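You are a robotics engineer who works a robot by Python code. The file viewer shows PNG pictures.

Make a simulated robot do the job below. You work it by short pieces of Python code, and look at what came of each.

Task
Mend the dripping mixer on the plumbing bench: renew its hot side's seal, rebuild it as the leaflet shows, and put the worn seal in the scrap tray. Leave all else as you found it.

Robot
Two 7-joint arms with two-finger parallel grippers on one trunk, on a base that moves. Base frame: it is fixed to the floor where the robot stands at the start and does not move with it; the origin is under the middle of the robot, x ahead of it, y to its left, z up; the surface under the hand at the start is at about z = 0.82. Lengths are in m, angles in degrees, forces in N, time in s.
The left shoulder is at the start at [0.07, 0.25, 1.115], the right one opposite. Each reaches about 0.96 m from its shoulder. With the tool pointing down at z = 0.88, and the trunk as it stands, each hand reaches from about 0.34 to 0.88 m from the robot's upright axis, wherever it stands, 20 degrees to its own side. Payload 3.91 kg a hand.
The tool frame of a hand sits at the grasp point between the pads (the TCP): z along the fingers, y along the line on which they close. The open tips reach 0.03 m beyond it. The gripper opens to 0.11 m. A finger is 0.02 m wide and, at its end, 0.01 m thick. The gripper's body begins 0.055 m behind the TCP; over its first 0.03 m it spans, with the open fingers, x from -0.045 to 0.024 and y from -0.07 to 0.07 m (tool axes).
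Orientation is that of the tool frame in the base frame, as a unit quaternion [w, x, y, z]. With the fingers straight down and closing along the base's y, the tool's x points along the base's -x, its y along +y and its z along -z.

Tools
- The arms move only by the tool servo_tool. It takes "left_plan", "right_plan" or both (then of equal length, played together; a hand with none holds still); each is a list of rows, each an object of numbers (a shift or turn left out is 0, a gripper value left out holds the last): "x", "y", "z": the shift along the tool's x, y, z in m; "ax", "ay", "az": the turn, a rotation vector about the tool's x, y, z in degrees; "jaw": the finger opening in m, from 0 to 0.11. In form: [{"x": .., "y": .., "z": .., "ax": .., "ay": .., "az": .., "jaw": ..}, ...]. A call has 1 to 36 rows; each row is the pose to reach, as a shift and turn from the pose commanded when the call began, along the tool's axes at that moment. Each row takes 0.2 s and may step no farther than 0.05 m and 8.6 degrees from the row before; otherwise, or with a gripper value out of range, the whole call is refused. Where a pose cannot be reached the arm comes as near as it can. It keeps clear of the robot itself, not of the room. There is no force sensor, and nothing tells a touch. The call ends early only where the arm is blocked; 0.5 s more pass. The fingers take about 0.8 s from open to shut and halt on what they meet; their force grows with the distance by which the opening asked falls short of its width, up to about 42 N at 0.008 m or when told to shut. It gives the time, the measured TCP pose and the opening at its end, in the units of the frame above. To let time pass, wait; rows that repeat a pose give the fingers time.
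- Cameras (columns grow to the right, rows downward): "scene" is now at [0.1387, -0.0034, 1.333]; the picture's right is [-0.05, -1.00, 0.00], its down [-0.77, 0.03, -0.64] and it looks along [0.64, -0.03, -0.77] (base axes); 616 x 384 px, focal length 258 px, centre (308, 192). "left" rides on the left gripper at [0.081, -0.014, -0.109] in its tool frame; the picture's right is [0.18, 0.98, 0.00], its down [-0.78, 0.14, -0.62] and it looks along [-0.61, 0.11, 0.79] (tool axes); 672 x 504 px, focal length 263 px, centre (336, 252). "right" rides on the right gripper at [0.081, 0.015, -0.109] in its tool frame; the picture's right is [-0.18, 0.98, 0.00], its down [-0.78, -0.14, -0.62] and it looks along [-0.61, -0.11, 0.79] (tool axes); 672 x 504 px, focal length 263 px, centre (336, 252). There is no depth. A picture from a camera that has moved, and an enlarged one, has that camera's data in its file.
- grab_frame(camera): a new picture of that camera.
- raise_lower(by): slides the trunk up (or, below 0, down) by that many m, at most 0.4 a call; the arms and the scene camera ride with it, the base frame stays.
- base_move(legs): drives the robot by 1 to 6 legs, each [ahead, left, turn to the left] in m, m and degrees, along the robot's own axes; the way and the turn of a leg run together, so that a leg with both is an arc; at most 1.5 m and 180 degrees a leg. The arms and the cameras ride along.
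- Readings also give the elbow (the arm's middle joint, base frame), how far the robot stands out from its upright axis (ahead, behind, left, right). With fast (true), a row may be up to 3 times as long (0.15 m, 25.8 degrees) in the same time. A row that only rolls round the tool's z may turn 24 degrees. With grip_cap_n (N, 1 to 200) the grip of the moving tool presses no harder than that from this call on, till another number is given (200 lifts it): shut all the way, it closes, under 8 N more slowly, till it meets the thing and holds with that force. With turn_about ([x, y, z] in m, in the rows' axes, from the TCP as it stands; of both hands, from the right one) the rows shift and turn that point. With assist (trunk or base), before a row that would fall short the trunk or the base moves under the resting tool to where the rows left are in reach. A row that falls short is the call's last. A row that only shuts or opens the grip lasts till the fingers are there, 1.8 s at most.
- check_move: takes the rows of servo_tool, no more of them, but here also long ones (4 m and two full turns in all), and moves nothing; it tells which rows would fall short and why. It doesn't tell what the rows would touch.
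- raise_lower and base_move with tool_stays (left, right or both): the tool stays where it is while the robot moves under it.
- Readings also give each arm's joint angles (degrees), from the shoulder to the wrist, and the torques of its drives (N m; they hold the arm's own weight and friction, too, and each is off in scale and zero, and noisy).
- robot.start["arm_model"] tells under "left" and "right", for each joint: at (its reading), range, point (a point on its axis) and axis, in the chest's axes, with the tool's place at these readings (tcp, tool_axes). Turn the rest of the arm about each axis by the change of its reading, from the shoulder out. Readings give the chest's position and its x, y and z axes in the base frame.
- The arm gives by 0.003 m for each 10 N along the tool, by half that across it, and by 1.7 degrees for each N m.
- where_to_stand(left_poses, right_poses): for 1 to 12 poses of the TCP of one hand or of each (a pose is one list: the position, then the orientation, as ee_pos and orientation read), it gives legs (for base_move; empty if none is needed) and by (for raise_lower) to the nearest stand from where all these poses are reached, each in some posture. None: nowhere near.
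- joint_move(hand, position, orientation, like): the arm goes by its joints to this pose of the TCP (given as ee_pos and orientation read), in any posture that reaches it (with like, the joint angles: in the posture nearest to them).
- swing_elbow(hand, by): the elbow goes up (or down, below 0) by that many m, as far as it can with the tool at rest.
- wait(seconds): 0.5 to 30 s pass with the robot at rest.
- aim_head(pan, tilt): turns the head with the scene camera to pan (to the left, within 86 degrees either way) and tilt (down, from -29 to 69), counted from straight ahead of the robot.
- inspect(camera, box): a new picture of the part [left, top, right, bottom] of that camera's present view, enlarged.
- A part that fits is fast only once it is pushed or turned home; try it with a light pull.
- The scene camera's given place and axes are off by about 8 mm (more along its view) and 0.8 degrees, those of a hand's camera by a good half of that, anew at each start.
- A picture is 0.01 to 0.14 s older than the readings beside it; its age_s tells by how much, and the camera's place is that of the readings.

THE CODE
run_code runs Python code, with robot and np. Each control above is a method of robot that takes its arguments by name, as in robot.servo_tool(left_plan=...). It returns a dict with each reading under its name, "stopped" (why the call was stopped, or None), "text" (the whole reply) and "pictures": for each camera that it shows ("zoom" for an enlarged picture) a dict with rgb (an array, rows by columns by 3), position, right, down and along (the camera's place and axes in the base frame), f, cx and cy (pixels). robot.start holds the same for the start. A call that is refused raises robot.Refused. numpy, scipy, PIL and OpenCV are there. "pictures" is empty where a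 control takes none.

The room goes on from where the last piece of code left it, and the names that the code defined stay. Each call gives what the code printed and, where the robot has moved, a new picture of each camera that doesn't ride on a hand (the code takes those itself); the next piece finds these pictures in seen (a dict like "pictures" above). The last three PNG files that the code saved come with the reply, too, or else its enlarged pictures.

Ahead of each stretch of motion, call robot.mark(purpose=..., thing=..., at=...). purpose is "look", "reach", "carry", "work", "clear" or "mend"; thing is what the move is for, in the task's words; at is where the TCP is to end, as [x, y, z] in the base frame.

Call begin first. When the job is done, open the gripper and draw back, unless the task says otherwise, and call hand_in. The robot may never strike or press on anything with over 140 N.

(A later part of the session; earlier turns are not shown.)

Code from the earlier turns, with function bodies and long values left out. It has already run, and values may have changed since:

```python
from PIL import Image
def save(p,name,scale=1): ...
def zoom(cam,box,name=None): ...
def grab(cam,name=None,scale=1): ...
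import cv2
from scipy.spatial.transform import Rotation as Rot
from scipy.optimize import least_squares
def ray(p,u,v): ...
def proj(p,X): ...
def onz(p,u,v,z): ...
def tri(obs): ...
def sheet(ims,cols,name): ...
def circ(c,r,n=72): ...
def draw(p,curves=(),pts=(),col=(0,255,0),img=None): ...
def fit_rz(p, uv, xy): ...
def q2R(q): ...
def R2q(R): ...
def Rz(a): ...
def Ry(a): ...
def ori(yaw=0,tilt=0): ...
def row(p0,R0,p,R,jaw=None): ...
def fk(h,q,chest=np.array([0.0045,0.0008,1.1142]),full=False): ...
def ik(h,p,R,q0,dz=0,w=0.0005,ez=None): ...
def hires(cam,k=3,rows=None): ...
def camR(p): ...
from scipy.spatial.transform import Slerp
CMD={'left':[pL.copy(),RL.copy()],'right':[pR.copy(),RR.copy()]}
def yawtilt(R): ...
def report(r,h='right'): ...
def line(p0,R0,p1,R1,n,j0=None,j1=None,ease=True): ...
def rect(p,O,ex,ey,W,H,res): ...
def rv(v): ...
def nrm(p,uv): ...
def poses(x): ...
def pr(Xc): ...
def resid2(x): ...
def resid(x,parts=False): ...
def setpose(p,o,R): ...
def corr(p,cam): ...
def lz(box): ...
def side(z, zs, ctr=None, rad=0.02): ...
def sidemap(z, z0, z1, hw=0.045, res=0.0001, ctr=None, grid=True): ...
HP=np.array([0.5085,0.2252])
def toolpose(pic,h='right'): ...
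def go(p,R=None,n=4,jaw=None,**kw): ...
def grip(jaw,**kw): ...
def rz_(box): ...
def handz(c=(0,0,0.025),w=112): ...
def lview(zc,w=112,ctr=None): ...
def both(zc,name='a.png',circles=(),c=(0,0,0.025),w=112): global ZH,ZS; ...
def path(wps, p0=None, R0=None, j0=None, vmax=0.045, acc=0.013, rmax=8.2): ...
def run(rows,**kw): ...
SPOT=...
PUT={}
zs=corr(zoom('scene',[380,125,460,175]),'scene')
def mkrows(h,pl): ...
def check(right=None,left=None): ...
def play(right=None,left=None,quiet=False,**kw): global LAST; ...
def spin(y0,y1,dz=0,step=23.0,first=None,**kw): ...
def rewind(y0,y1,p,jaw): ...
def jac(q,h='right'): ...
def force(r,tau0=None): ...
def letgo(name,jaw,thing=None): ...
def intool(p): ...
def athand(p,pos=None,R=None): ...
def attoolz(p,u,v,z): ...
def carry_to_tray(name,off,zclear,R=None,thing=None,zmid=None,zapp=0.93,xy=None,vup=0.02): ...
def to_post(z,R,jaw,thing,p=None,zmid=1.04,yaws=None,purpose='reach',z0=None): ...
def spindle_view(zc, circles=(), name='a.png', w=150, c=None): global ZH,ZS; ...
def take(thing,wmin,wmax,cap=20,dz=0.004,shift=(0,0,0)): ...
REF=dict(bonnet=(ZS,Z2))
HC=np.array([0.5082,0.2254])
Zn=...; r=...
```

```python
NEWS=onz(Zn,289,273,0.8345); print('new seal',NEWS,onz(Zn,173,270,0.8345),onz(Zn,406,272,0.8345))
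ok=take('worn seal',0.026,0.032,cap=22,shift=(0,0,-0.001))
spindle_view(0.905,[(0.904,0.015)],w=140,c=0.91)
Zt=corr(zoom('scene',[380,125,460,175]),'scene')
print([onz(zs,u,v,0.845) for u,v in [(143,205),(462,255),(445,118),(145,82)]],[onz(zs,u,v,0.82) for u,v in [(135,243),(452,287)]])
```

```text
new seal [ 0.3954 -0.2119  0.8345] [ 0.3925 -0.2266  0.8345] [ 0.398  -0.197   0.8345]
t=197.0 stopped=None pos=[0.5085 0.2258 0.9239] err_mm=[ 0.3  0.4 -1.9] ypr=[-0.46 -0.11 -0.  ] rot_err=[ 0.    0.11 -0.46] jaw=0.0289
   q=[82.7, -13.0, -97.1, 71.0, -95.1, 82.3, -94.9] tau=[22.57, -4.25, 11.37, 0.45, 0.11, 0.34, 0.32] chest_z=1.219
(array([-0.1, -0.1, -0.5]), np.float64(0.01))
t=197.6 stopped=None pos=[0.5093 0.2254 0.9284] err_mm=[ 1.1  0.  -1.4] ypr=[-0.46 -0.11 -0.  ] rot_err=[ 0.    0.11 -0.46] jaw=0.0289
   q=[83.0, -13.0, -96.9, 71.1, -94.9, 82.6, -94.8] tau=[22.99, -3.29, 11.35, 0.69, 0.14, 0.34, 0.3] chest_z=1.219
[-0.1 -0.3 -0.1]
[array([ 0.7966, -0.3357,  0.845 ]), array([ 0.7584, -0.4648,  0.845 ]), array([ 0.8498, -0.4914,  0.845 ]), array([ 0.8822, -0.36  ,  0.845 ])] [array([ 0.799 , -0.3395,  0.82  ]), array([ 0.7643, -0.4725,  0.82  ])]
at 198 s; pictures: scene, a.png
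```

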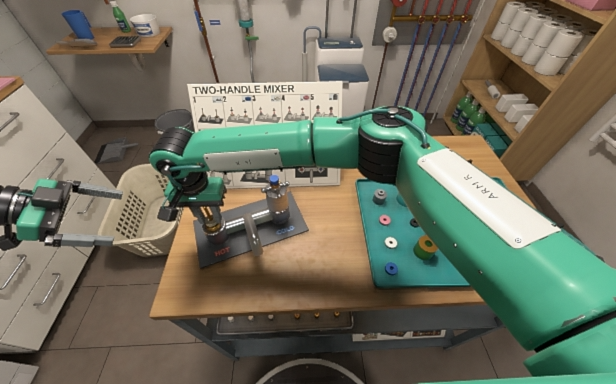

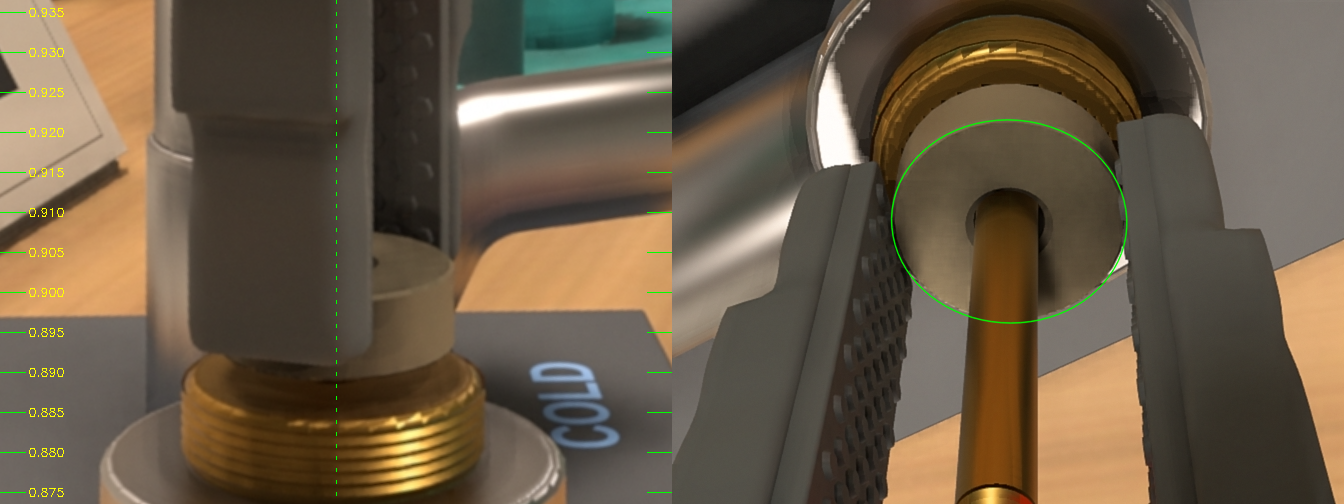

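```python
def scrap_rows(p,R):
    return path([dict(p=[*HC,1.02],v=0.015),dict(p=[*HC,1.045],r=0.02,fa=0.95),dict(p=[0.55,-0.10,1.04],R=Slerp([0,1],Rot.from_matrix([ori(0),R]))(0.4).as_matrix(),r=0.12),dict(p=[*p[:2],0.95],R=R,r=0.04),dict(p=[*p[:2],p[2]+0.01]),dict(p=p,v=0.005)])
for p,R in [([0.818,-0.40,0.8605],ori(-25)),([0.812,-0.40,0.8605],ori(-25)),([0.812,-0.40,0.862],ori(-20,10))]:
    rows=scrap_rows(p,R); print(p,len(rows),check(rows)[:250], ik('right',np.array(p),R,LAST['right_joint angles'],0.1))
```

```text
[0.818, -0.4, 0.8605] 29 right hand would fall short: row 26, 27, 28, 29 (row 26: the arm is stretched; short by 0.012 m and 0.0 degrees; the last pose is in reach with the trunk moved by -0.05 m; with assist the robot looks for a place from which the rows are in reach) (array([  78.,   14.,  -97.,    6.,  -81.,   76., -163.]), 0.005, array([ 0.45, -0.33,  1.13]))
[0.812, -0.4, 0.8605] 29 every row is in reach (array([  77.,   14.,  -93.,    6.,  -86.,   77., -163.]), 0.0019, array([ 0.45, -0.33,  1.13]))
[0.812, -0.4, 0.862] 29 every row is in reach (array([  78.,   28.,  -94.,   37.,  -93.,   67., -150.]), 0.0, array([ 0.42, -0.42,  1.14]))
at 198 s; pictures: scene
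```

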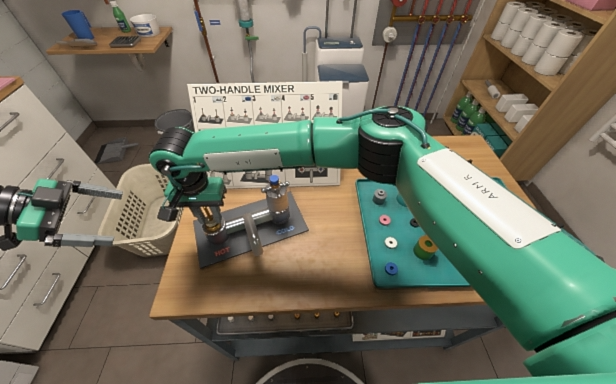

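```python
p=[0.814,-0.402,0.862];R=ori(-18,10)
robot.mark(purpose='carry',thing='worn seal',at=p)
r=run(scrap_rows(p,R)); rA=r
ZA=handz(w=300)
ZS=lview(0.905); REF['bare']=ZS
sheet([ZA['rgb'],sidemap(ZS,0.8735,0.9365,hw=0.042,res=0.000125)[:504]],2,'a.png')
save(zoom('scene',[180,190,250,234]),'b.png')
```

```text
t=203.7 stopped=None pos=[ 0.8133 -0.4035  0.8623] err_mm=[-0.7 -1.5  0.3] ypr=[-18.37   9.84   0.2 ] rot_err=[ 0.23  0.09 -0.34] jaw=0.0289
   q=[77.4, 29.6, -91.5, 38.0, -95.3, 67.5, -151.6] tau=[28.19, 1.22, 7.89, 0.04, -0.02, 0.1, 0.39] chest_z=1.2165
at 204 s; pictures: scene, a.png, b.png
```

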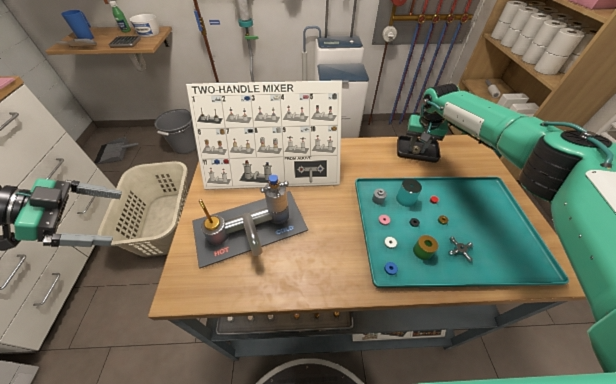

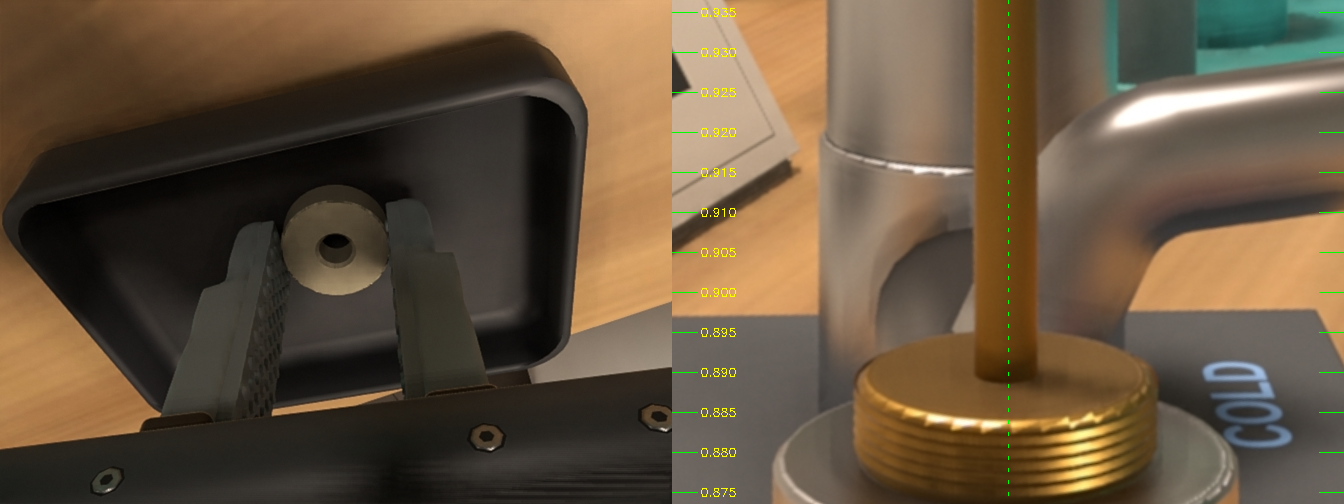

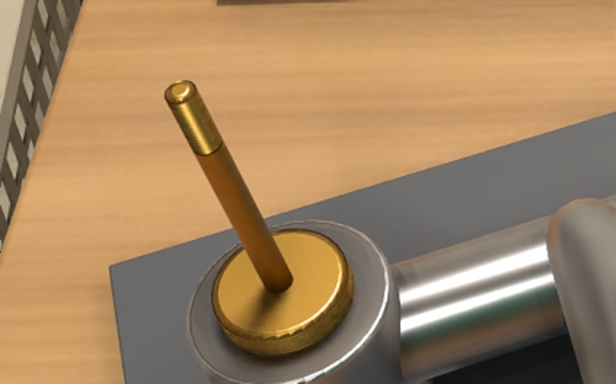

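```python
robot.mark(purpose='clear',thing='worn seal',at=[0.805,-0.40,0.93])
r=grip(0.044); ZA2=handz(w=300)
def down_rows(p,R,jaw,zmid=0.95,first=None):
    p0,R0=CMD['right']
    return path([dict(p=[*p0[:2],zmid] if first is None else first,r=0.035),dict(p=[*p[:2],zmid],R=R,jaw=jaw,r=0.04),dict(p=[*p[:2],p[2]+0.012]),dict(p=p,v=0.005)])
p=[0.3953,-0.2118,0.8619]
robot.mark(purpose='reach',thing='new seal',at=p)
r=run(down_rows(p,ori(0),0.044,first=[0.80,-0.398,0.95]))
ZH=handz(); 
def edgefit(p,c0,r,zfix=None,span=6,arc=None,it=3):
    # fit a level circle of radius r (tool frame) to the strongest edge near its outline
    g=cv2.GaussianBlur(p['rgb'].astype(np.float32),(0,0),0.9); t=intool(p); c=np.array(c0,float)
    from scipy.ndimage import map_coordinates
    an=np.radians(np.arange(0,360,4) if arc is None else arc)
    for k in range(it):
        ring=lambda c:proj(t,c+np.stack([r*np.cos(an),r*np.sin(an),0*an],1))
        q=ring(c);n=q-proj(t,c);n/=np.linalg.norm(n,axis=1)[:,None]
        s=np.arange(-span,span+0.01,0.25);S=q[:,None]+n[:,None]*s[None,:,None]-0.5
        v=np.stack([map_coordinates(g[...,ch],[S[...,1],S[...,0]],order=1,mode='nearest') for ch in range(3)],-1)
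        d=np.linalg.norm(np.gradient(v,axis=1),axis=2);e=q+n*s[d.argmax(1)][:,None]
        f=(lambda x:np.einsum('ij,ij->i',ring(x)-e,n)) if zfix is None else (lambda x:np.einsum('ij,ij->i',ring(np.array([x[0],x[1],zfix]))-e,n))
        so=least_squares(f,c if zfix is None else c[:2],loss='cauchy',f_scale=0.7,x_scale=0.001); c=so.x if zfix is None else np.array([*so.x,zfix]); span=max(3,span/2)
    return c,np.median(np.abs(so.fun))
ARC=np.arange(90,271,3)   # far half of the top rim
for nm,pic in (('new',ZH),('pink held',PUT['pink']['pic']),('white held',PUT['white']['pic']),('white open',PUT['white']['pic_open'])):
    c,e=edgefit(pic,[0,0,0.024],0.015,span=20,arc=np.arange(70,291,3),it=4); print(nm,c,e)
sheet([ZA2['rgb'],ZH['rgb']],2,'a.png')
```

```text
t=204.4 stopped=None pos=[ 0.8132 -0.4032  0.8624] err_mm=[-0.8 -1.2  0.4] ypr=[-18.38   9.82   0.31] rot_err=[ 0.35  0.07 -0.33] jaw=0.0439
   q=[77.4, 29.5, -91.5, 38.0, -95.3, 67.6, -151.5] tau=[28.27, 0.39, 7.79, -0.4, 0.02, 0.22, 0.31] chest_z=1.2165
t=208.6 stopped=None pos=[ 0.3938 -0.2113  0.8602] err_mm=[-1.5  0.5 -1.7] ypr=[-0.46  0.11  0.12] rot_err=[ 0.11 -0.11 -0.46] jaw=0.0439
   q=[74.0, 54.0, -103.2, 129.9, -114.9, 76.3, -99.5] tau=[15.68, 1.66, 9.28, 3.94, 0.11, 0.21, 0.31] chest_z=1.2186
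new [-0.0003  0.001   0.0255] 1.6168215366008418
pink held [-0.0021 -0.0002  0.0261] 0.3823468935921659
white held [-0.0007 -0.0002  0.0248] 0.3295594724889299
white open [-0.0006  0.0001  0.0224] 0.2609833413212424
at 209 s; pictures: scene, a.png
```

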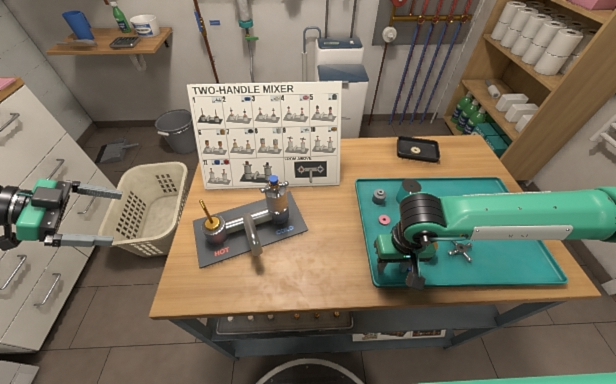

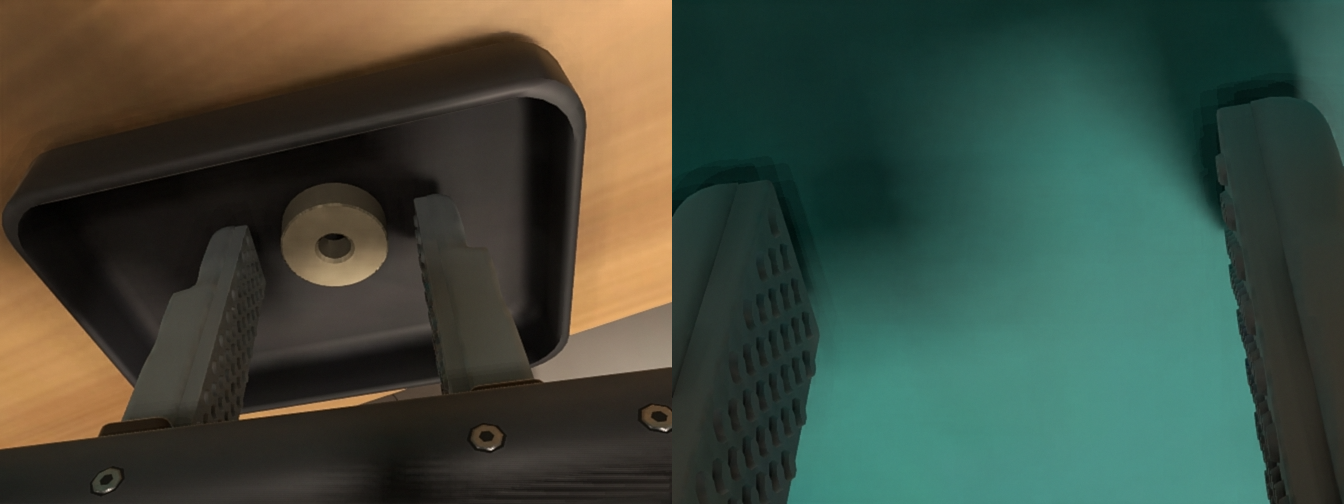

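```python
G=grab('right','a.png',1.6); zs2=zoom('scene',[340,160,520,300],'b.png'); zl=lz([205,135,317,219]); save(zl,'c.png')
print(np.array([w[0] for w in []]))
```

```text
[]
at 209 s; pictures: a.png, b.png, c.png
```

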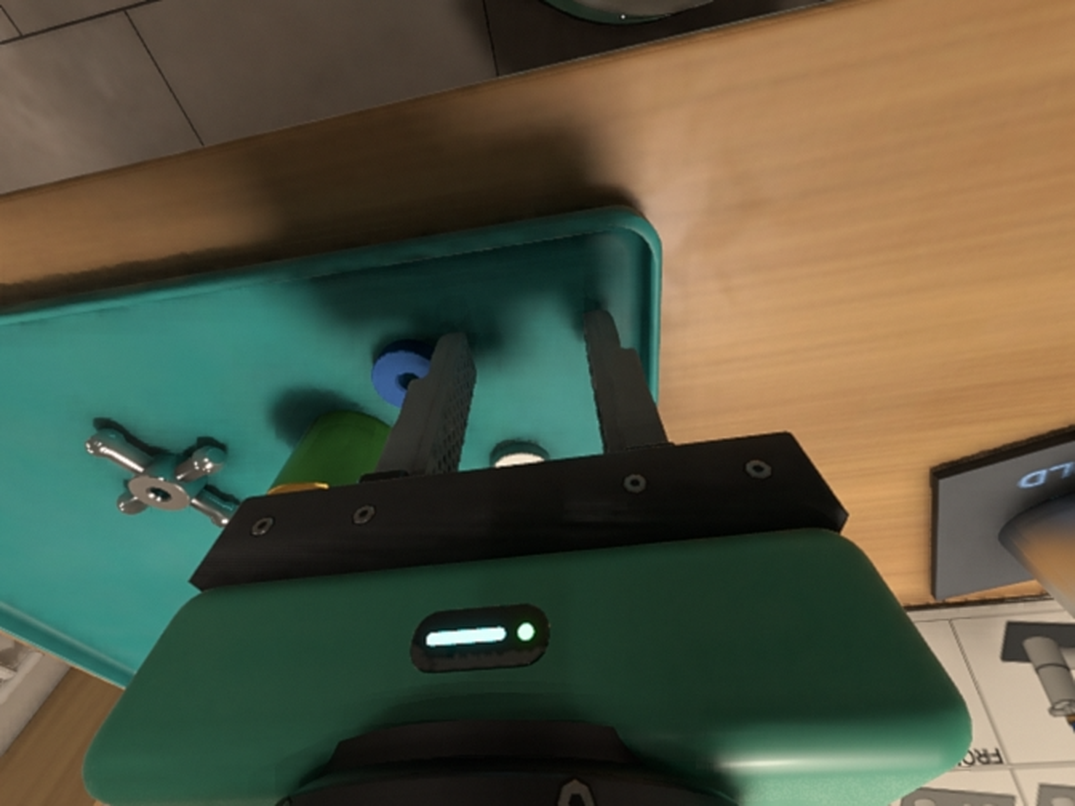

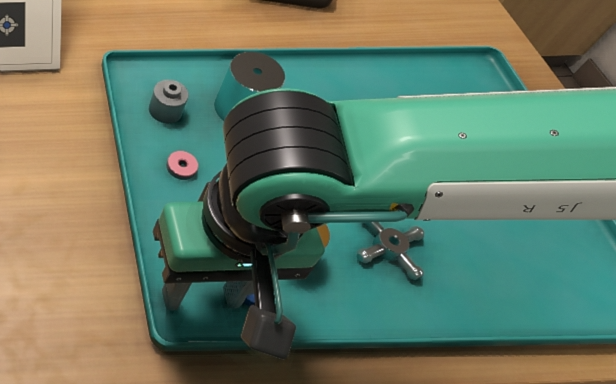

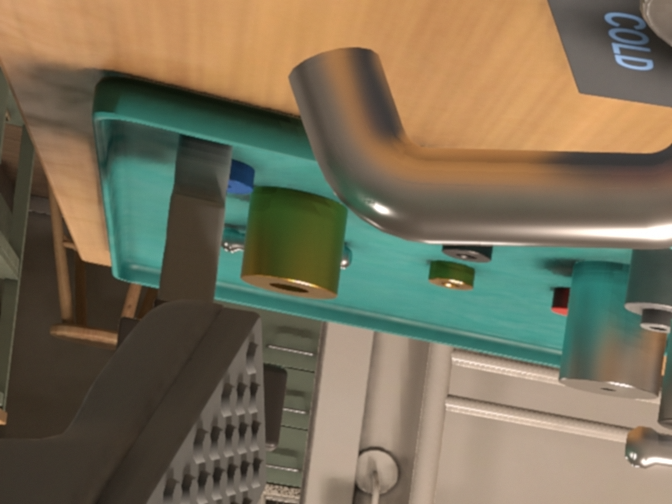

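```python
Zq=athand(zoom('right',[200,190,312,274]))
im=draw(Zq,[circ([0.392,-0.258,0.8355],0.015)])
zs2c=corr(zs2,'scene')
H=dict(cap=(0.013,.011),nut=(.011,.013),handle=(.016,.013),shroud=(.064,.0275),ring=(.009,.013),bonnet=(.044,.0235),cart=(.039,.009),pink=(.009,.015),white=(.009,.015))
im2=draw(zs2c,[circ([*SPOT[k],0.825+H[k][0]],H[k][1]) for k in H])
Gc=athand(hires('right',2,rows=[0,1])); im3=draw(Gc,[circ([*SPOT[k],0.826+H[k][0]],H[k][1]) for k in H]+[circ([*SPOT[k],0.826],H[k][1]) for k in ('bonnet',)])
Image.fromarray(im).save('a.png');Image.fromarray(im2).resize((1232,768)).save('b.png');Image.fromarray(im3[300:750,:900]).save('c.png')
_c=CMD['right'];CMD['right']=[np.array([0.814,-0.402,0.862]),ori(-18,10)]
rw=down_rows([0.3953,-0.2118,0.8619],ori(0),0.044,first=[0.80,-0.398,0.95]);CMD['right']=_c
print(np.array([list(w[0])+[w[2]] for w in rw])); print(LAST['text'][:200])
```

```text
[[ 0.8129 -0.4017  0.8691  0.044 ]
 [ 0.8098 -0.4008  0.8884  0.044 ]
 [ 0.8047 -0.3993  0.9199  0.044 ]
 [ 0.7791 -0.3884  0.9488  0.044 ]
 [ 0.7393 -0.3701  0.95    0.044 ]
 [ 0.6994 -0.3517  0.95    0.044 ]
 [ 0.6595 -0.3333  0.95    0.044 ]
 [ 0.6195 -0.315   0.95    0.044 ]
 [ 0.5796 -0.2966  0.95    0.044 ]
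 [ 0.5397 -0.2782  0.95    0.044 ]
 [ 0.4998 -0.2599  0.95    0.044 ]
 [ 0.4599 -0.2415  0.95    0.044 ]
 [ 0.42   -0.2232  0.9488  0.044 ]
 [ 0.396  -0.2121  0.9218  0.044 ]
 [ 0.3953 -0.2118  0.8932  0.044 ]
 [ 0.3953 -0.2118  0.877   0.044 ]
 [ 0.3953 -0.2118  0.871   0.044 ]
 [ 0.3953 -0.2118  0.8662  0.044 ]
 [ 0.3953 -0.2118  0.8619  0.044 ]]
clock: 208.6
left_ee_pos: [0.4611, 0.4105, 1.0009]
left_orientation: [0.365, 0.541, 0.703, -0.281]
left_grip_width: 0.1099
left_joint angles: [57.1, 92.1, -74.5, 109.2, 143.7, -53.7, -85.8]
left_joint
at 209 s; pictures: a.png, b.png, c.png
```

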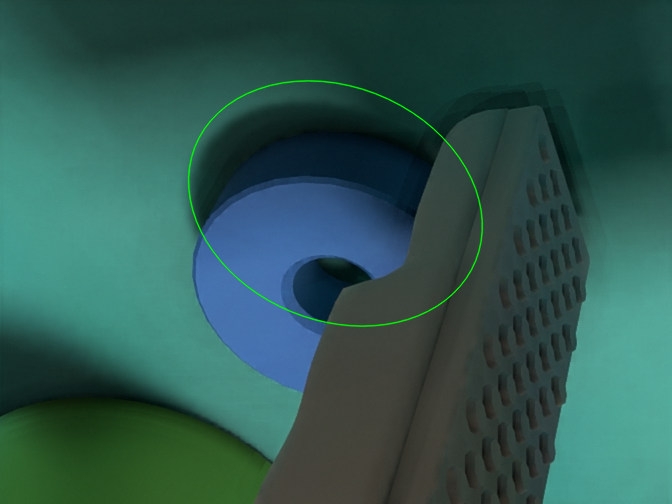

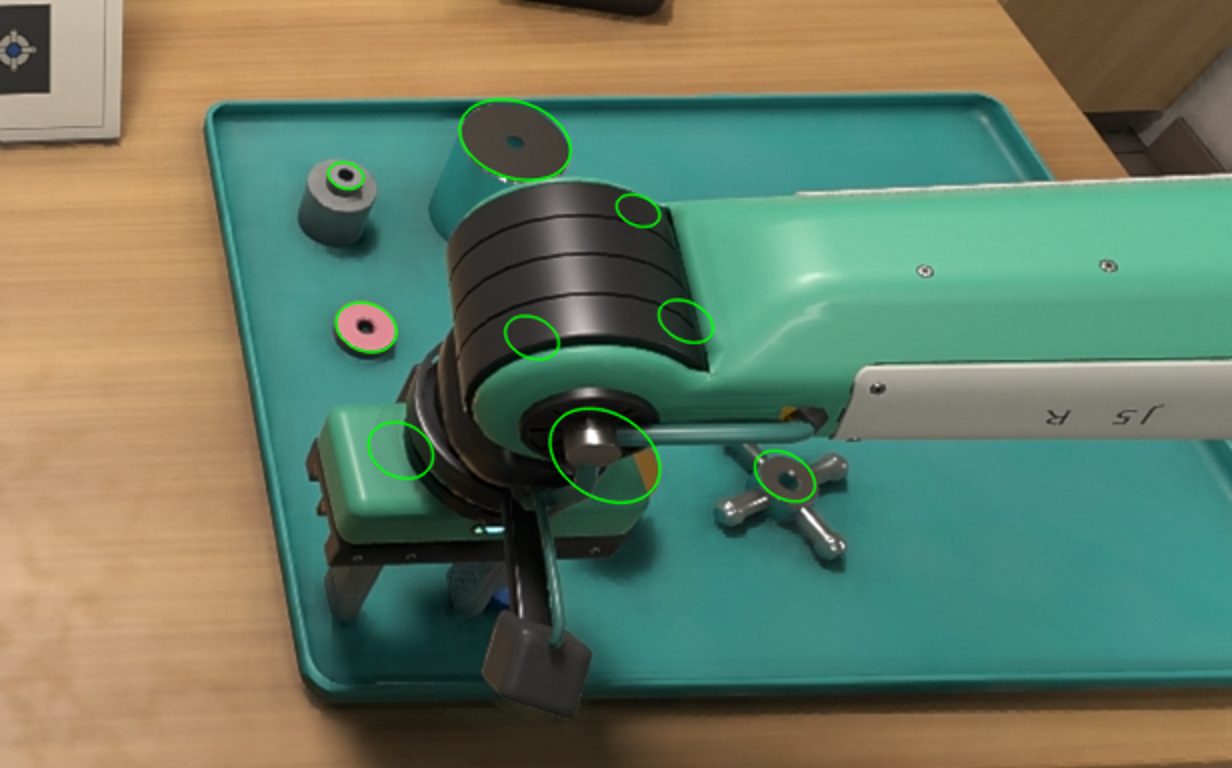

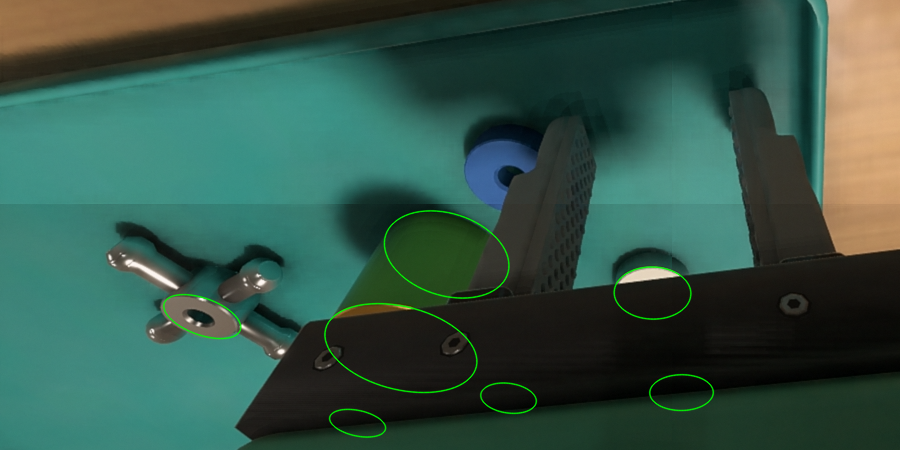

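```python
pts=[(194,268),(203,230),(240,195),(300,178),(360,185),(410,213),(205,315),(240,355),(300,390)]
X=np.array([onz(Zq,u,v,0.8355)[:2] for u,v in pts])
so=least_squares(lambda a:np.linalg.norm(X-a[:2],axis=1)-a[2],[0.404,-0.26,0.015]); print(so.x,so.fun)
sp=so.x[:2]+[-0.0005,0.0003]
robot.mark(purpose='mend',thing='new seal',at=[*sp,0.878])
p0=CMD['right'][0]
r=run(path([dict(p=p0+[0,0.002,0.024],r=0.012,v=0.015),dict(p=[*sp,0.886],r=0.008,jaw=0.048),dict(p=[*sp,0.878],v=0.006)]))
def onpart(zt,rad,w=112,arc=np.arange(60,301,3),name='a.png',span=20):
    global ZH
    ZH=handz((0,0,zt),w); c,e=edgefit(ZH,[0,0,zt],rad,zfix=zt,span=span,arc=arc,it=4); c2,e2=edgefit(ZH,c,rad,span=3,arc=arc)
    print('part in tool frame',(c*1000).round(1),round(e,2),'free depth',(c2*1000).round(1),round(e2,2))
    Image.fromarray(draw(intool(ZH),[circ(c,rad)],[c])).save(name); return c,c2
c,c2=onpart(0.878-0.8355,0.015)
```

```text
[ 0.4022 -0.2623  0.0146] [-0.      0.     -0.0001  0.      0.0002 -0.0002  0.0001 -0.0001  0.0001]
t=210.9 stopped=None pos=[ 0.4    -0.2614  0.8752] err_mm=[-1.7  0.6 -2.8] ypr=[-0.    0.11  0.11] rot_err=[ 0.11 -0.11  0.  ] jaw=0.0482
   q=[75.6, 62.4, -102.0, 130.3, -111.8, 75.6, -108.7] tau=[14.1, 1.07, 9.0, 2.91, 0.06, 0.26, 0.35] chest_z=1.2185
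part in tool frame [-0.3 -0.4 42.5] 0.24 free depth [-0.2 -0.4 42.3] 0.24
at 211 s; pictures: scene, a.png
```

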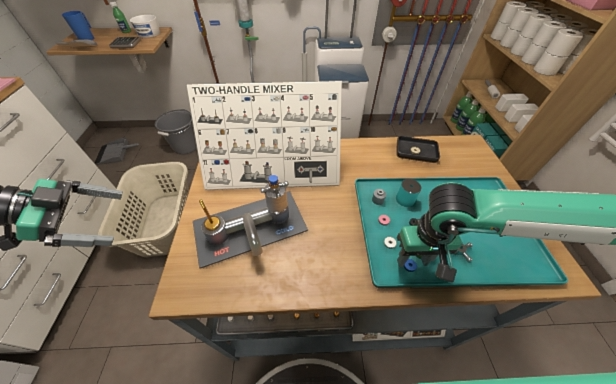

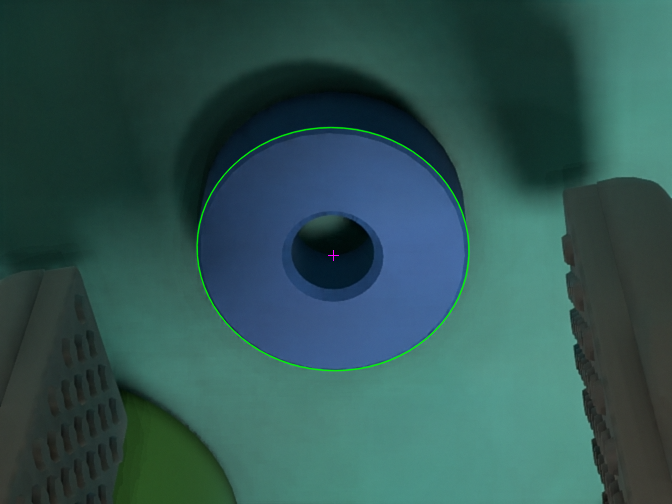

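```python
print(edgefit(ZA,[0,0,0.0255],0.015,span=6,arc=np.arange(60,301,3)))
p=CMD['right'][0]+CMD['right'][1]@np.array([c2[0],c2[1],c2[2]-0.0255])
robot.mark(purpose='reach',thing='new seal',at=list(p))
r=run(path([dict(p=p,v=0.006)]))
c,c2=onpart(0.0255,0.015)
```

```text
(array([-0.0006, -0.0001,  0.0268]), np.float64(0.2871815971361413))
t=212.3 stopped=None pos=[ 0.4009 -0.2632  0.8593] err_mm=[-1.  -0.8 -1.9] ypr=[-0.    0.11  0.11] rot_err=[ 0.11 -0.11  0.  ] jaw=0.0482
   q=[73.8, 61.9, -102.8, 128.9, -113.9, 74.0, -108.7] tau=[14.14, 2.45, 9.07, 3.25, 0.04, 0.24, 0.28] chest_z=1.2185
part in tool frame [-0.4  0.6 25.5] 0.27 free depth [-0.1  0.6 25.1] 0.24
at 212 s; pictures: scene, a.png
```

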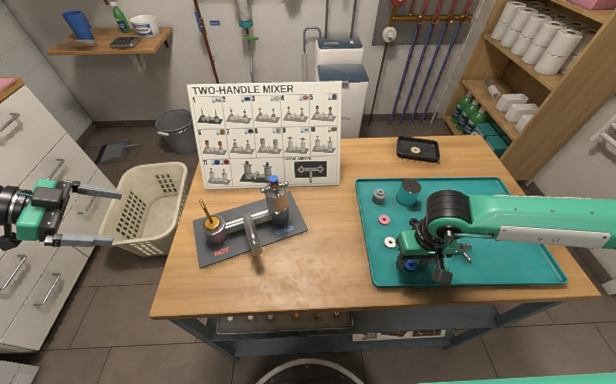

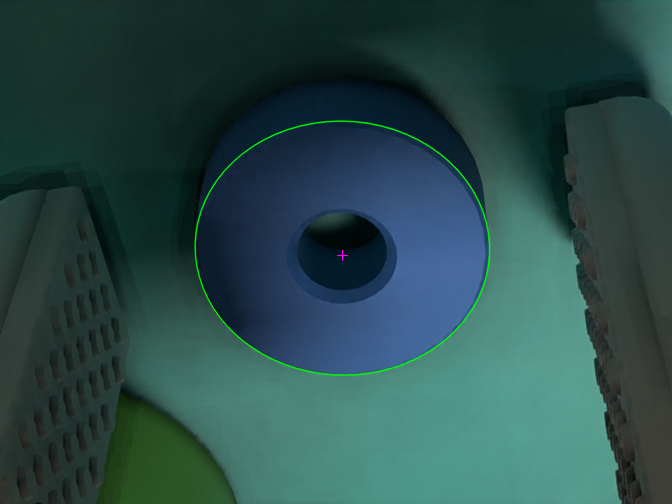

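```python
def pick(cap,wmin,wmax,shift=(0,0,0)):
    r=play([(CMD['right'][0]+np.array(shift),CMD['right'][1],0.0)],grip_cap_n=cap)
    return wmin<r['right_grip_width']<wmax
def carry_to_post(off,thing,R=None,gap=0.006,z0=0.94,xy=None):
    R=CMD['right'][1] if R is None else R; xy=HC if xy is None else xy
    p0,R0=CMD['right']; zh=0.979+gap+off; zm=max(1.012+off,zh+0.022)
    Rm=Slerp([0,1],Rot.from_matrix([R0,R]))(0.4).as_matrix()
    rows=path([dict(p=p0+[0,0,0.008],v=0.008),dict(p=[*p0[:2],z0+off-0.03],r=0.03),dict(p=[0.51,-0.06,zm],R=Rm,r=0.1),dict(p=[*xy,zm],R=R,r=0.02,fa=0.5),dict(p=[*xy,zh],v=0.008)])
    print(len(rows),'rows'); robot.mark(purpose='carry',thing=thing,at=[*xy,zh])
    return run(rows)
def hover_view(rad,zt,zc=0.975,name='a.png',arc=np.arange(60,301,3),w=140,circles=((0.8785,0.029),(0.8904,0.004)),fit=True):
    global ZH,ZS,ZP
    ZH=handz((0,0,zt),w)
    if fit:
        c,e=edgefit(ZH,[0,0,zt],rad,span=10,arc=arc,it=4); print('held part in tool',(c*1000).round(1),round(e,2))
    p,R=CMD['right']
    ZP=handz(R.T@(np.array([*HP,0.925])-p),140)
    ZS=lview(zc)
    a=sidemap(ZS,zc-0.0315,zc+0.0315,hw=0.042,res=0.000125)[:504,:672].copy()
    b=draw(athand(ZP),[circ([*HP,z],r) for z,r in circles]+[np.array([[*HP,0.89],[*HP,0.979]])])
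    zs=corr(grab('scene'),'scene');u,v=proj(zs,[*HP,0.97]); sc=corr(zoom('scene',[u-51,v-32,u+51,v+32]),'scene')
    d=sidemap(sc,zc-0.0415,zc+0.0215,hw=0.042,res=0.000125)[:504,:672]
    sheet([a,b,d,draw(intool(ZH),[circ(c,rad)]) if fit else ZH['rgb']],2,name)
if pick(22,0.027,0.032):
    r=carry_to_post(0.0354,'new seal')
    hover_view(0.015,0.0255)
```

```text
t=213.5 stopped=None pos=[ 0.4006 -0.2629  0.8589] err_mm=[-1.3 -0.5 -2.3] ypr=[ 0.   -0.11  0.  ] rot_err=[0.   0.11 0.  ] jaw=0.0284
   q=[73.8, 61.7, -102.7, 128.8, -113.6, 74.3, -108.8] tau=[14.56, 2.03, 9.29, 3.62, 0.17, 0.25, 0.27] chest_z=1.2186
21 rows
t=218.6 stopped=None pos=[0.5087 0.2244 1.0201] err_mm=[ 0.5 -1.  -0.3] ypr=[-0.    0.11  0.11] rot_err=[ 0.11 -0.11  0.  ] jaw=0.0283
   q=[90.3, -12.2, -91.5, 73.7, -89.6, 88.3, -94.2] tau=[22.96, -1.19, 11.45, 0.05, 0.1, 0.25, 0.31] chest_z=1.2202
held part in tool [-0.6 -0.1 25.2] 0.27
at 219 s; pictures: scene, a.png
```

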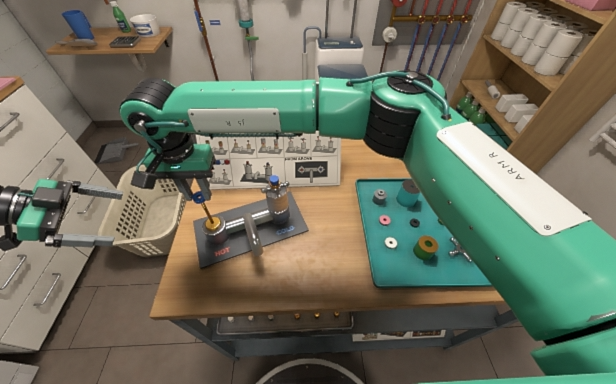

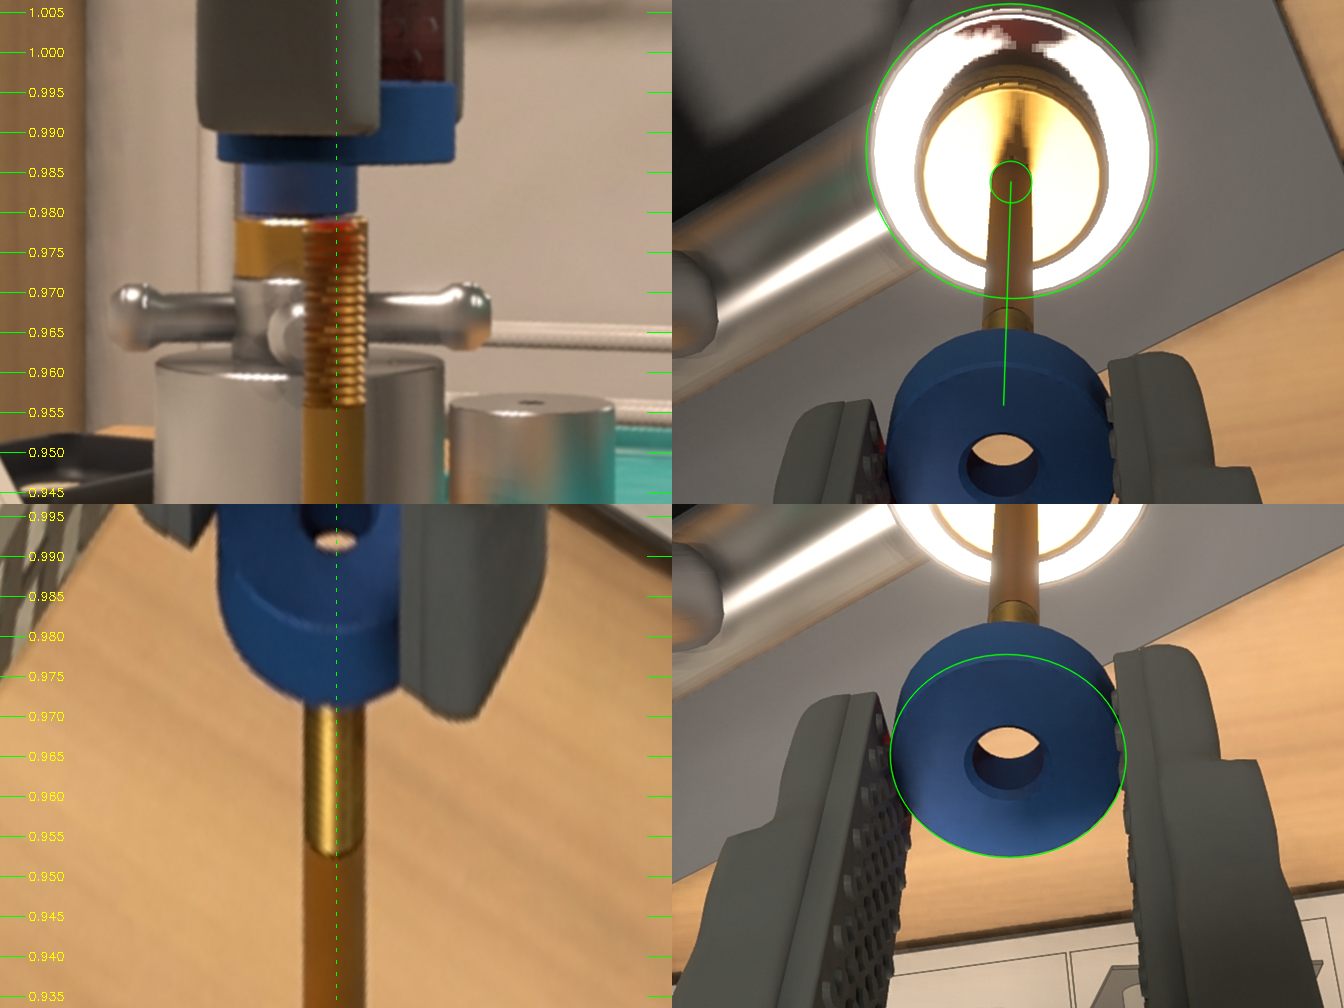

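```python
def thread_on(z_in,z_end,thing,dxy=(0,0),v=0.015,fmax=4):
    xy=CMD['right'][0][:2]+np.array(dxy); robot.mark(purpose='carry',thing=thing,at=[*xy,z_end])
    wp=[dict(p=[*xy,z_in],v=0.005)]
    if np.any(dxy): wp=[dict(p=[*xy,CMD['right'][0][2]-0.002],v=0.003)]+wp
    r=run(path(wp)); F,_=force(r); print('entry force',F)
    if F[2]<-fmax: return None
    r=run(path([dict(p=[*xy,z_end+0.006],v=v),dict(p=[*xy,z_end],v=0.004)])); print('end force',force(r))
    return r
r=thread_on(1.006,0.9256,'new seal')
spindle_view(0.905,[(0.901,0.015)],w=140,c=0.91)
```

```text
t=219.7 stopped=None pos=[0.5084 0.2255 1.0064] err_mm=[0.2 0.1 0.4] ypr=[-0.    0.11  0.11] rot_err=[ 0.11 -0.11  0.  ] jaw=0.0283
   q=[89.2, -12.3, -92.4, 73.4, -90.4, 87.3, -94.3] tau=[23.27, -2.17, 11.47, -0.02, 0.03, 0.23, 0.34] chest_z=1.2202
entry force [0.9 0.  0.1]
t=221.6 stopped=None pos=[0.5081 0.2246 0.9246] err_mm=[-0.1 -0.8 -1. ] ypr=[-0.    0.11  0.11] rot_err=[ 0.11 -0.11  0.  ] jaw=0.0283
   q=[83.1, -12.9, -97.8, 71.3, -94.7, 81.6, -95.0] tau=[22.86, -4.02, 11.29, 0.7, 0.05, 0.21, 0.35] chest_z=1.2202
end force (array([ 0.3,  0.4, -0.6]), np.float64(0.04))
at 222 s; pictures: scene, a.png
```

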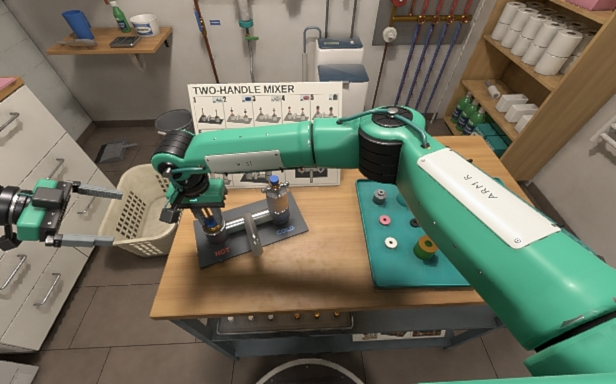

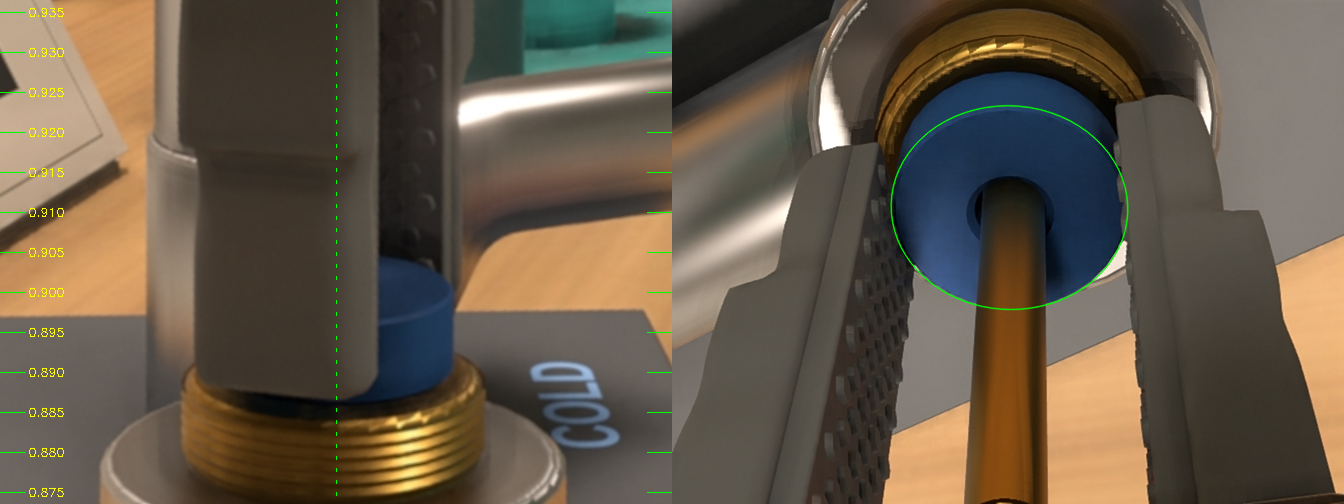

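```python
def leave_to(name,jaw_rel,thing,prev,hover=0.016,zmid=1.04,R=None,yaws=None,jaw=None):
    p0,R0=CMD['right']; P=PUT[name]; R=P['R'] if R is None else R
    robot.mark(purpose='clear',thing=prev,at=[*p0[:2],zmid])
    r=grip(jaw_rel,quiet=True)
    p=P['p']+[0,0,hover]
    Rm=Slerp([0,1],Rot.from_matrix([R0,R]))(0.6).as_matrix() if yaws is None else ori(yaws[1])
    R1=R0 if yaws is None else ori(yaws[0])
    rows=path([dict(p=[*p0[:2],zmid+0.005],R=R1,r=0.02),dict(p=[0.51,-0.06,zmid],R=Rm,r=0.1),dict(p=[*p[:2],max(0.95,p[2]+0.045)],R=R,jaw=P['jaw'] if jaw is None else jaw,r=0.03),dict(p=[*p[:2],p[2]+0.01],v=0.03),dict(p=p,v=0.007)],rmax=8.5)
    print(len(rows),'rows'); robot.mark(purpose='reach',thing=thing,at=list(P['p']))
    return run(rows)
def post_side(zc,ref=None,name='b.png'):
    global ZS
    ZS=lview(zc); ims=[sidemap(ZS,zc-0.0315,zc+0.0315,hw=0.042,res=0.000125)[:504,:672]]
    if ref is not None: ims.append(sidemap(ref,zc-0.0315,zc+0.0315,hw=0.042,res=0.000125)[:504,:672])
    sheet(ims,len(ims),name)
r=leave_to('white',0.048,'white washer','new seal')
post_side(0.905,REF['worn'])
c,c2=onpart(0.0226+0.016,0.015)
```

```text
20 rows
t=226.8 stopped=None pos=[ 0.4638 -0.2269  0.8722] err_mm=[-1.2  1.1 -1.1] ypr=[-0.    0.11  0.11] rot_err=[ 0.11 -0.11  0.  ] jaw=0.0473
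   q=[77.7, 53.0, -101.4, 119.8, -107.6, 75.5, -110.2] tau=[17.4, 0.74, 10.23, 2.42, 0.06, 0.25, 0.3] chest_z=1.2195
part in tool frame [ 0.2 -0.3 38.6] 0.42 free depth [-0.3 -0.4 39.5] 0.22
at 227 s; pictures: scene, b.png, a.png
```

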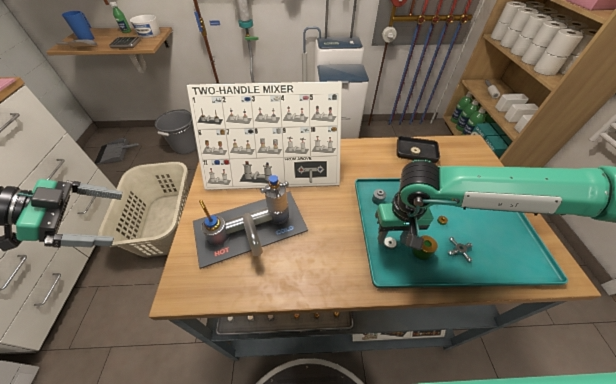

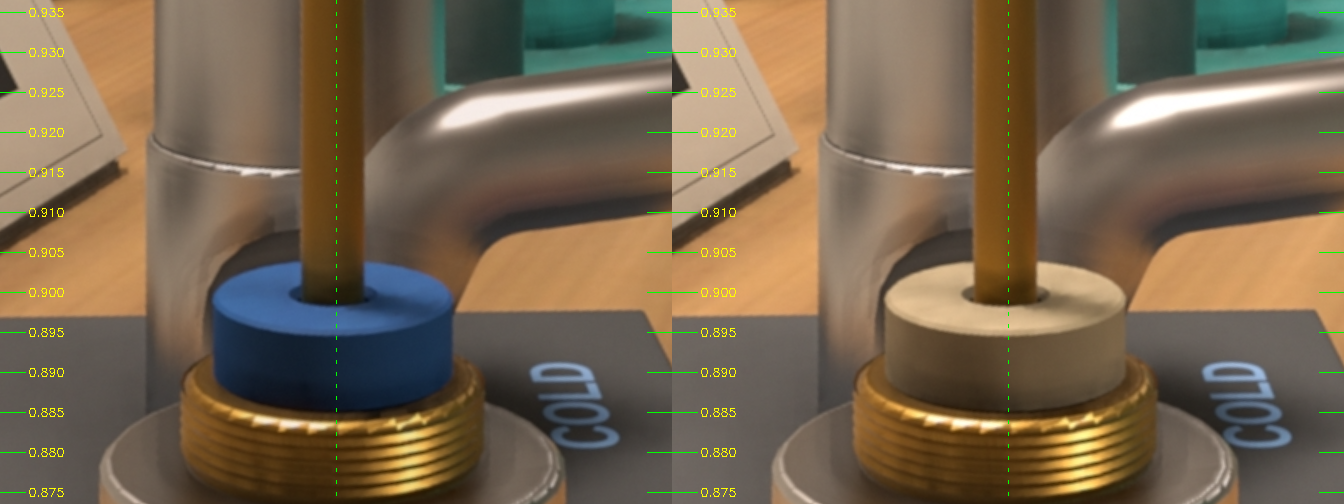

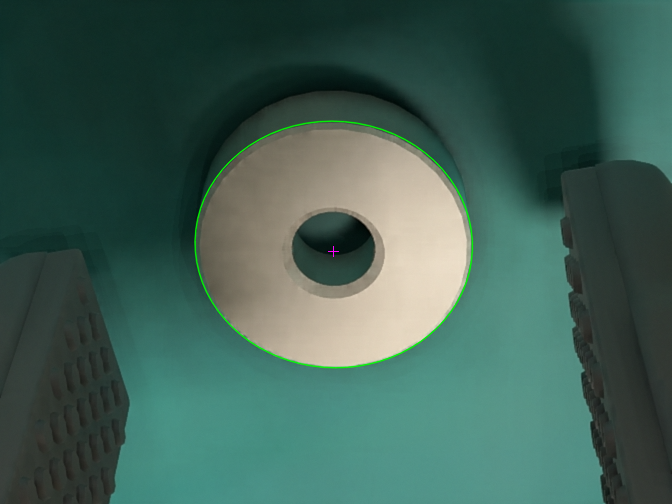

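```python
def descend_pick(c,zt,rad,cap,wmin,wmax,thing,arc=np.arange(60,301,3),w=112,tol=0.002):
    p=CMD['right'][0]+CMD['right'][1]@np.array([c[0],c[1]*0.6,c[2]-zt])
    robot.mark(purpose='reach',thing=thing,at=list(p))
    r=run(path([dict(p=p,v=0.007)]))
    c,c2=onpart(zt,rad,w=w,arc=arc,name='c.png',span=14)
    if np.abs(c[:2]).max()>tol: print('off centre'); return False
    return pick(cap,wmin,wmax)
if descend_pick(c2,0.0236,0.015,20,0.027,0.032,'white washer'):
    r=carry_to_post(0.033,'white washer'); hover_view(0.015,0.0236)
```

```text
t=227.8 stopped=None pos=[ 0.464  -0.2294  0.8561] err_mm=[-1.3 -1.2 -1.3] ypr=[ 0.   -0.    0.11] rot_err=[0.11 0.   0.  ] jaw=0.0473
   q=[76.2, 52.5, -102.0, 118.6, -109.1, 74.1, -110.3] tau=[17.23, 1.45, 10.29, 2.61, 0.04, 0.22, 0.28] chest_z=1.2195
part in tool frame [-0.4  0.5 23.6] 0.34 free depth [-0.1  0.5 23.2] 0.25
t=229.5 stopped=None pos=[ 0.4641 -0.229   0.8556] err_mm=[-1.2 -0.8 -1.8] ypr=[-0.    0.11  0.23] rot_err=[ 0.23 -0.11  0.  ] jaw=0.0293
   q=[76.0, 52.6, -101.9, 118.6, -109.3, 73.9, -110.3] tau=[17.1, 0.54, 10.4, 2.89, 0.12, 0.17, 0.29] chest_z=1.2195
20 rows
t=234.0 stopped=None pos=[0.5082 0.2253 1.0165] err_mm=[ 0.  -0.1 -1.5] ypr=[-0.    0.11  0.23] rot_err=[ 0.23 -0.11  0.  ] jaw=0.0293
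   q=[89.7, -12.0, -91.2, 73.9, -90.2, 88.4, -94.1] tau=[23.04, -2.39, 11.54, -0.18, 0.09, 0.27, 0.32] chest_z=1.2197
held part in tool [-0.5 -0.2 24.2] 0.42
at 234 s; pictures: scene, c.png, a.png
```

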